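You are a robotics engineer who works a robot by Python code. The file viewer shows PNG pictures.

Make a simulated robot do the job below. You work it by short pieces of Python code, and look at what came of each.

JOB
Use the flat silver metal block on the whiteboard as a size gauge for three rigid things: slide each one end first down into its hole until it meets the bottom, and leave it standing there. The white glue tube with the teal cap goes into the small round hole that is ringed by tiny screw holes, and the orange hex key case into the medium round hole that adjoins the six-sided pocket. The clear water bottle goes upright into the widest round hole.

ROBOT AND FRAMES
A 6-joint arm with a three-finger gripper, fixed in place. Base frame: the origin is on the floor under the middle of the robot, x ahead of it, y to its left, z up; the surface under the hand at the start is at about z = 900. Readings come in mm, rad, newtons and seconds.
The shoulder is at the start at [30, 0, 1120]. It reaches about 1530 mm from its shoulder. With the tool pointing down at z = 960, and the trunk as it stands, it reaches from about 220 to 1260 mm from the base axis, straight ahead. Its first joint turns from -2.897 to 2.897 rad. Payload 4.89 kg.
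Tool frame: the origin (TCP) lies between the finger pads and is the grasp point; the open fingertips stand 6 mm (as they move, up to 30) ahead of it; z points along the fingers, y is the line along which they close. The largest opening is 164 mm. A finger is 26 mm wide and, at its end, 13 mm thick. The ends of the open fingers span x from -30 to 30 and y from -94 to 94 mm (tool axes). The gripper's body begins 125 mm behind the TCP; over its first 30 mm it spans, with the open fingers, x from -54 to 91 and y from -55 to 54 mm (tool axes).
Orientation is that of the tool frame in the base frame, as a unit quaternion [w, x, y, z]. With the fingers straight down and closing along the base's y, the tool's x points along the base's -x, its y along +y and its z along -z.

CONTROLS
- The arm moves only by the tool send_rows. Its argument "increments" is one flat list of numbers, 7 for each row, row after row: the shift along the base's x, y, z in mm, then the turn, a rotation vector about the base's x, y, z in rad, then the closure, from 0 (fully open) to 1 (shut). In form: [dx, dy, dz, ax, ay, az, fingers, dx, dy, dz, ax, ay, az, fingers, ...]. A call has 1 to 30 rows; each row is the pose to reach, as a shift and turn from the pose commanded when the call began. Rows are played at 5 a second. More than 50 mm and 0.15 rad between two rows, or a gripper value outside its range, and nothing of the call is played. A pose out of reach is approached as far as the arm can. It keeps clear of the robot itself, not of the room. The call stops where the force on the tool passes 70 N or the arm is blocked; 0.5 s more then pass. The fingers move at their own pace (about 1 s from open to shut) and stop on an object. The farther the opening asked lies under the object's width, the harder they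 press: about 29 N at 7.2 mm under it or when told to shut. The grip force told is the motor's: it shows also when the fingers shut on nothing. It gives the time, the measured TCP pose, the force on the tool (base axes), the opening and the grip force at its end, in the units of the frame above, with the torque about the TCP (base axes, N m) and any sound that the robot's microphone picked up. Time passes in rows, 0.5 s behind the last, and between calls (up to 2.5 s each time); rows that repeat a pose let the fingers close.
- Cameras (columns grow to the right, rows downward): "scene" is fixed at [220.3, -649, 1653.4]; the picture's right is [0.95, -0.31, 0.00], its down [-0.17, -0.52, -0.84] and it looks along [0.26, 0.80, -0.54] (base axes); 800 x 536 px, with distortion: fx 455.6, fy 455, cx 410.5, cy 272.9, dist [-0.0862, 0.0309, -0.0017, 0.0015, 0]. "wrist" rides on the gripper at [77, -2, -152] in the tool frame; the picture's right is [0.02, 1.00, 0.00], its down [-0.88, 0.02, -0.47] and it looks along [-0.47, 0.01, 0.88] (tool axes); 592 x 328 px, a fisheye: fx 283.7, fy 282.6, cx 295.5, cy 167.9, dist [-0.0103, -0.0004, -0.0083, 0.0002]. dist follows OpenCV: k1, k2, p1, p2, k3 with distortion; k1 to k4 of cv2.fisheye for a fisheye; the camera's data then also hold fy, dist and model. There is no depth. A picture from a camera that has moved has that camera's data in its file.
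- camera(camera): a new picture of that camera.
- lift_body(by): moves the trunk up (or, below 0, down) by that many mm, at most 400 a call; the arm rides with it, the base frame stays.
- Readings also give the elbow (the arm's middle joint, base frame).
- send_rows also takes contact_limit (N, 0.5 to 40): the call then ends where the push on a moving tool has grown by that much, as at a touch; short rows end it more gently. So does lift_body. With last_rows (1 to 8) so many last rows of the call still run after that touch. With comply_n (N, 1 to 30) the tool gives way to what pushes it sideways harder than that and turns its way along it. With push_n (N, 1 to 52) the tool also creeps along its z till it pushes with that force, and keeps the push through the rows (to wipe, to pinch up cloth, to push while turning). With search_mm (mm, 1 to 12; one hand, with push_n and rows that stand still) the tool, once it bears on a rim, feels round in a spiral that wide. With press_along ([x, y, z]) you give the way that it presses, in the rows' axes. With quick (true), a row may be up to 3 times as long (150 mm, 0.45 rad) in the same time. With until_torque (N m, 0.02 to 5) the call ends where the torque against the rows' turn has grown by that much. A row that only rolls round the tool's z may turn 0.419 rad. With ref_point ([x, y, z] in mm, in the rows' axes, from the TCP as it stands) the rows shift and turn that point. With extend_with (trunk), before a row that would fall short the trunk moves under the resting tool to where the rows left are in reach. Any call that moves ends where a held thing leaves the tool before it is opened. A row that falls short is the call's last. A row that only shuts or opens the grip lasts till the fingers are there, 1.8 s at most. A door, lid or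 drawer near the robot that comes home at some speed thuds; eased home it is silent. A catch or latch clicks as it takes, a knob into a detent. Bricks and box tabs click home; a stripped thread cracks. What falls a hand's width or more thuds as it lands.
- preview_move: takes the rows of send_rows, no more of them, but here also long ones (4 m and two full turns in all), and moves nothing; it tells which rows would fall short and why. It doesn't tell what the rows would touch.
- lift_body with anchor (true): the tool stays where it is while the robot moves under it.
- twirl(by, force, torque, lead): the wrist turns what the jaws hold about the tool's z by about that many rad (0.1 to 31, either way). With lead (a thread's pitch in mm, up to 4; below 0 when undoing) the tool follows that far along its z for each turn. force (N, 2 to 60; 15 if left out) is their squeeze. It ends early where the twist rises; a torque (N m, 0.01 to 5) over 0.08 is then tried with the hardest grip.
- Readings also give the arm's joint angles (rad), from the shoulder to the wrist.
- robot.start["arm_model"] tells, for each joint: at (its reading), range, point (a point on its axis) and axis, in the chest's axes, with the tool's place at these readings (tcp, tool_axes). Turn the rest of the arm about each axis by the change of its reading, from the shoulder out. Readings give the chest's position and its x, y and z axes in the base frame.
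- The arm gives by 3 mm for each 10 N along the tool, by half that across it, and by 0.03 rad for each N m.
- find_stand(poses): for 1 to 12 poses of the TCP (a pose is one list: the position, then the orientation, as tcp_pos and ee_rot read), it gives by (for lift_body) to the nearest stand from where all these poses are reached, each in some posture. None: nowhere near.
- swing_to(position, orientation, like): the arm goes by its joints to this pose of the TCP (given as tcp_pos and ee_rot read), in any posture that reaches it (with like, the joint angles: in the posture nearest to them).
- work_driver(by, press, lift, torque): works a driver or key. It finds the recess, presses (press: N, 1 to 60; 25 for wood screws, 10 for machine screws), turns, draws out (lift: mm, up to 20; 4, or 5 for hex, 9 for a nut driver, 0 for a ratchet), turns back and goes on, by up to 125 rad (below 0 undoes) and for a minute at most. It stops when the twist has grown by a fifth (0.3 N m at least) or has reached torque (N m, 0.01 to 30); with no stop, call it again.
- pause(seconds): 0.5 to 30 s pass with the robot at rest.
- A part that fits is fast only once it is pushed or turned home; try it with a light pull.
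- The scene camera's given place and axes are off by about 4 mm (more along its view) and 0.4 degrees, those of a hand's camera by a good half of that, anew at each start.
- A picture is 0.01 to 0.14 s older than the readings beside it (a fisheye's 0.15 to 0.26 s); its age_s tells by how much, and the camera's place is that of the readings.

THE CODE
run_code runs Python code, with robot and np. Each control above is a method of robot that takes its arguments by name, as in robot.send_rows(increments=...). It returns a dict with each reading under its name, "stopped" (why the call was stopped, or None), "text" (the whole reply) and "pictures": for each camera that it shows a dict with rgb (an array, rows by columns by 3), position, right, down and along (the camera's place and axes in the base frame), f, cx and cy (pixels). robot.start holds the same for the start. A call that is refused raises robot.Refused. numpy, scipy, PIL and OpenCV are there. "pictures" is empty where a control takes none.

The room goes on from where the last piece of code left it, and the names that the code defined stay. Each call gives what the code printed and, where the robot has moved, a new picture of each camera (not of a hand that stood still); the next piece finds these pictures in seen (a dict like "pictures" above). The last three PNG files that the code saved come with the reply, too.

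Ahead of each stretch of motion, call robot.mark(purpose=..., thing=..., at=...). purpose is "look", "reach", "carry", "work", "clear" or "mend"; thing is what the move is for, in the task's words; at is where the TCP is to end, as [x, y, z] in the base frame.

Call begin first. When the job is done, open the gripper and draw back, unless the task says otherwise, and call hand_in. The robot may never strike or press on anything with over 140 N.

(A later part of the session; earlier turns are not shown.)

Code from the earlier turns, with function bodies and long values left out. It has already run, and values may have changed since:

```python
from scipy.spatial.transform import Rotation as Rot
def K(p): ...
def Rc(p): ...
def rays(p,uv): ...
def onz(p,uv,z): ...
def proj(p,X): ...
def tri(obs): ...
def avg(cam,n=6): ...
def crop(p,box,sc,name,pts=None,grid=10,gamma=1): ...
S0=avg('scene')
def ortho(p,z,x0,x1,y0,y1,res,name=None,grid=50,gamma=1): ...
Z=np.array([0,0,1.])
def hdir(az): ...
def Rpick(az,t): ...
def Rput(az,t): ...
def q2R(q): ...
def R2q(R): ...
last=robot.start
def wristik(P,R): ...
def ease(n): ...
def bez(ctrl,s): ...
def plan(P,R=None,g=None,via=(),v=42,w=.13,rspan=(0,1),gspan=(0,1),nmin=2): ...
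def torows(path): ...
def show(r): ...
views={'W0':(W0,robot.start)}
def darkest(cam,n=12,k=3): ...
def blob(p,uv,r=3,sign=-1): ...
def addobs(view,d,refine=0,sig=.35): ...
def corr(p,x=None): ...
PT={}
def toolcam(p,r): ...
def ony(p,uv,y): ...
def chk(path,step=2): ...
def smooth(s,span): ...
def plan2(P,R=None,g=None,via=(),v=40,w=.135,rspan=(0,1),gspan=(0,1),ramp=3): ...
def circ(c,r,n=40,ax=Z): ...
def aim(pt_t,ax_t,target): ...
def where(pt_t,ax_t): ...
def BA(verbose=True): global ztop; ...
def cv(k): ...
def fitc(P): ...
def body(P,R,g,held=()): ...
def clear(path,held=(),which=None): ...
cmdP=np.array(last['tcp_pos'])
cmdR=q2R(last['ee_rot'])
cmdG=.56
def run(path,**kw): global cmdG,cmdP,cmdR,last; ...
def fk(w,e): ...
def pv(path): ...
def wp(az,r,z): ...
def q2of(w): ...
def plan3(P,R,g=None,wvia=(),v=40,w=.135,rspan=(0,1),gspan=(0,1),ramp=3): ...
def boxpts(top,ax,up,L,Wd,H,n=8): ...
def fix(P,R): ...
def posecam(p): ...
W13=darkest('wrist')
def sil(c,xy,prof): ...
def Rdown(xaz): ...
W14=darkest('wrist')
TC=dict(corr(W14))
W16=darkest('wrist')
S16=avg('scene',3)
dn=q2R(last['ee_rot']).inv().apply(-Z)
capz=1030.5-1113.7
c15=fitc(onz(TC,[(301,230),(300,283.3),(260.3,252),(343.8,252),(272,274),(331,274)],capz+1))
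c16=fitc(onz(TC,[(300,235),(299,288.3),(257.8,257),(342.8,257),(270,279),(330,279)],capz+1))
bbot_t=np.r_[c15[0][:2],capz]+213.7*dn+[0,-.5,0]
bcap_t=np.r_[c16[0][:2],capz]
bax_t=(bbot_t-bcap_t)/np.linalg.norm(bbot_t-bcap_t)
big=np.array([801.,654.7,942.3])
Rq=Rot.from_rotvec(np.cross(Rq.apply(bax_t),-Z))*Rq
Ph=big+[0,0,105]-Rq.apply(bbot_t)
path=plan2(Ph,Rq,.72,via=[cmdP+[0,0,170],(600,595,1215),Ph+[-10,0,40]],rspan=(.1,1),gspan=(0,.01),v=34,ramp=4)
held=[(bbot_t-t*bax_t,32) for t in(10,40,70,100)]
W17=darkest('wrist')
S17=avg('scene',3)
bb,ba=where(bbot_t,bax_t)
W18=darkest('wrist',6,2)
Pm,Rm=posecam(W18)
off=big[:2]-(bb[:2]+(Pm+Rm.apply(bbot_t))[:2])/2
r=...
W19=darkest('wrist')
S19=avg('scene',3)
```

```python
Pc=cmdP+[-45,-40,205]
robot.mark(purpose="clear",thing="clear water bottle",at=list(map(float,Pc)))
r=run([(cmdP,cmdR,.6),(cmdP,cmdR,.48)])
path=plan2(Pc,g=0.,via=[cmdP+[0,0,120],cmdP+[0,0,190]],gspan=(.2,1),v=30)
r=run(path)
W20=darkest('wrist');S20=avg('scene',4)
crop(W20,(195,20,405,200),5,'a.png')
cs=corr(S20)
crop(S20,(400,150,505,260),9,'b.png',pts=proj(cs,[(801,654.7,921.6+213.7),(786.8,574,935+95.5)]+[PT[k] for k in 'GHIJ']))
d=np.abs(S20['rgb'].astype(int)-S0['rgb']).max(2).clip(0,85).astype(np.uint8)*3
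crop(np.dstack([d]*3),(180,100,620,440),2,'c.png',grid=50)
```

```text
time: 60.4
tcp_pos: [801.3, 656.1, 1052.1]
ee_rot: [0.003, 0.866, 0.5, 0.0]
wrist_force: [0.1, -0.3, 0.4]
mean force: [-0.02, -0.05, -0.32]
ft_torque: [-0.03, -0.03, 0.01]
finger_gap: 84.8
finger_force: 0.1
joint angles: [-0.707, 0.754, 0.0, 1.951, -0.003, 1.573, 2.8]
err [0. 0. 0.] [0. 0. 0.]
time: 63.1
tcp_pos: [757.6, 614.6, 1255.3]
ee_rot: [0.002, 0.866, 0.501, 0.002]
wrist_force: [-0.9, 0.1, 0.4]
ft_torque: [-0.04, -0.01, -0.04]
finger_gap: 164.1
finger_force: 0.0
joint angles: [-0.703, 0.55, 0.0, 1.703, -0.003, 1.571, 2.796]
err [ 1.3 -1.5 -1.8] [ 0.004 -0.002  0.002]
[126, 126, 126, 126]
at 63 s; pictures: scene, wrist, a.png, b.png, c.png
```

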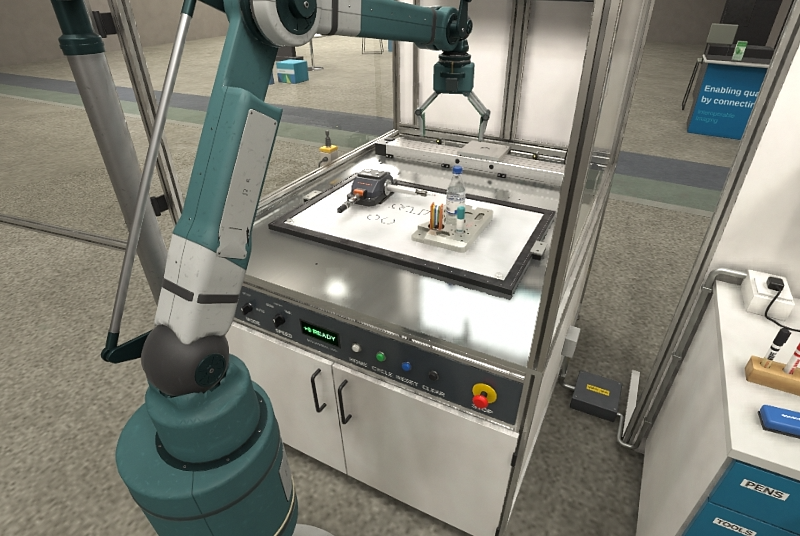

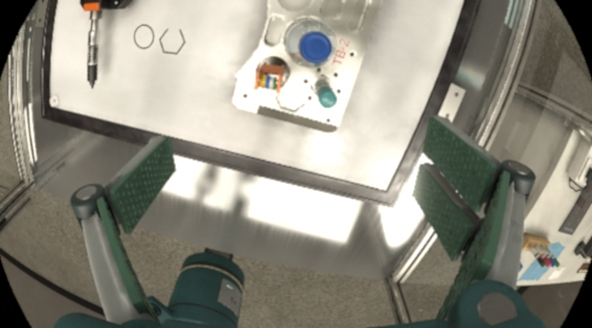

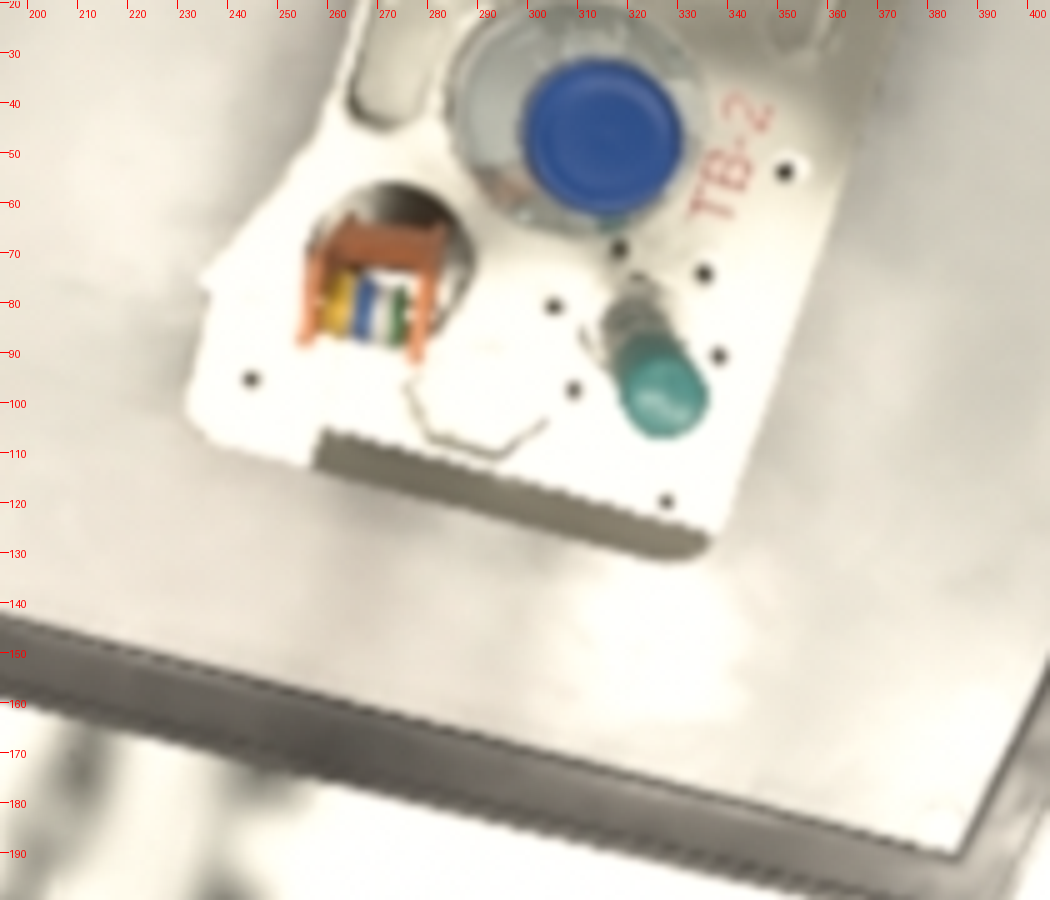

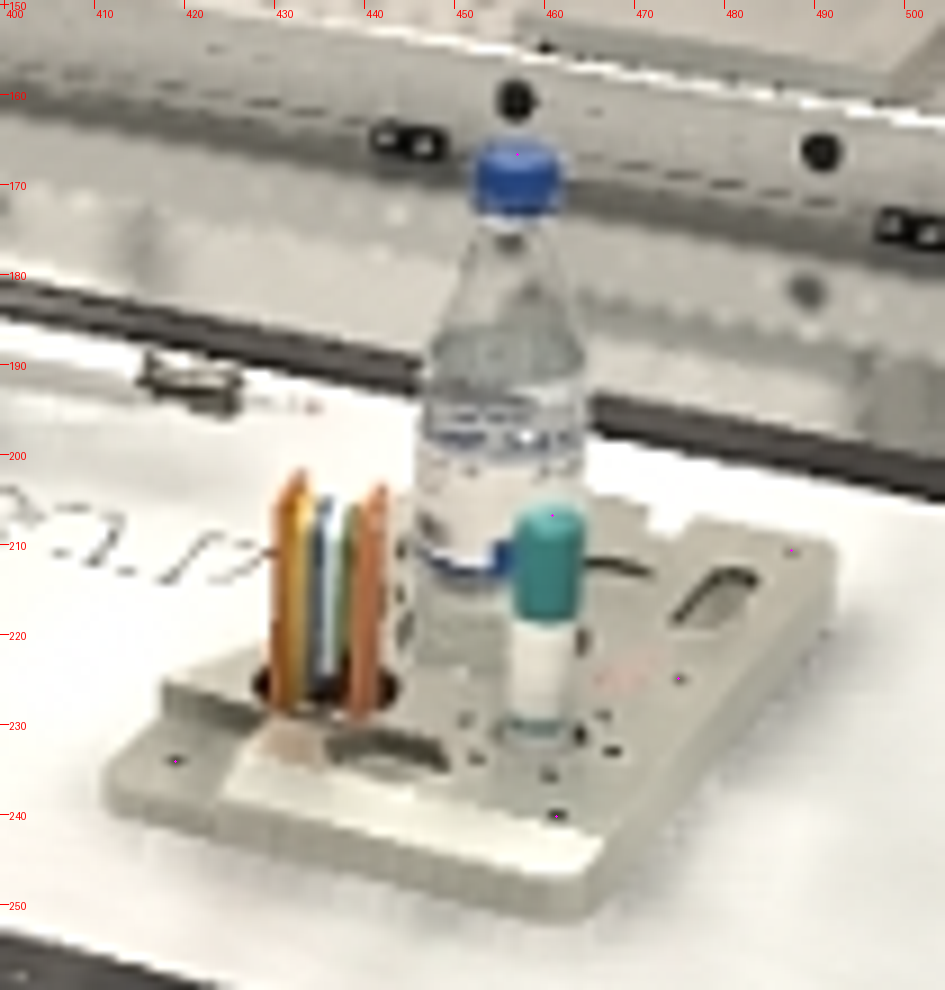

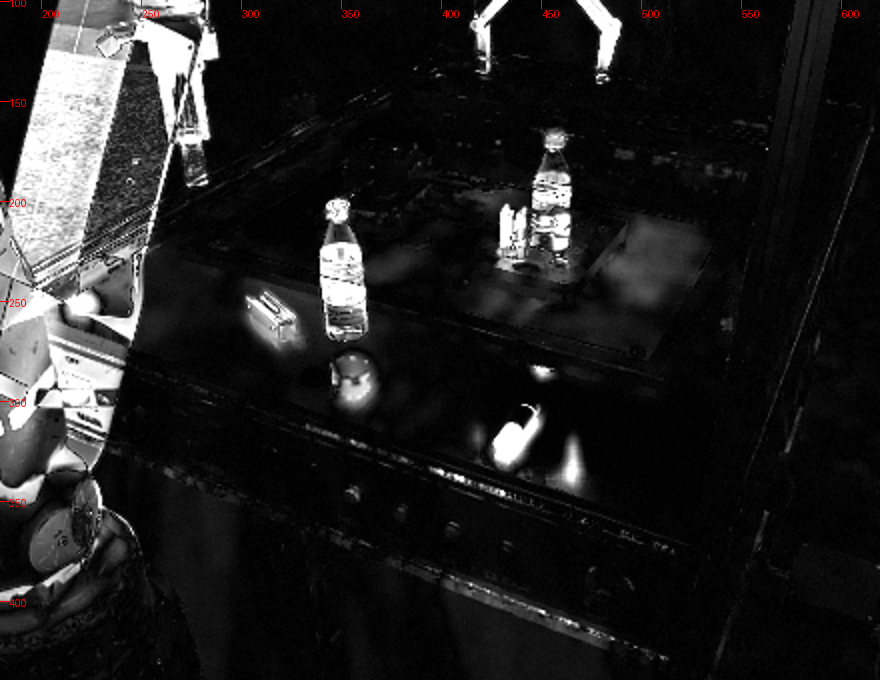

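Request:
hand_in()

```text
Handed in.
```

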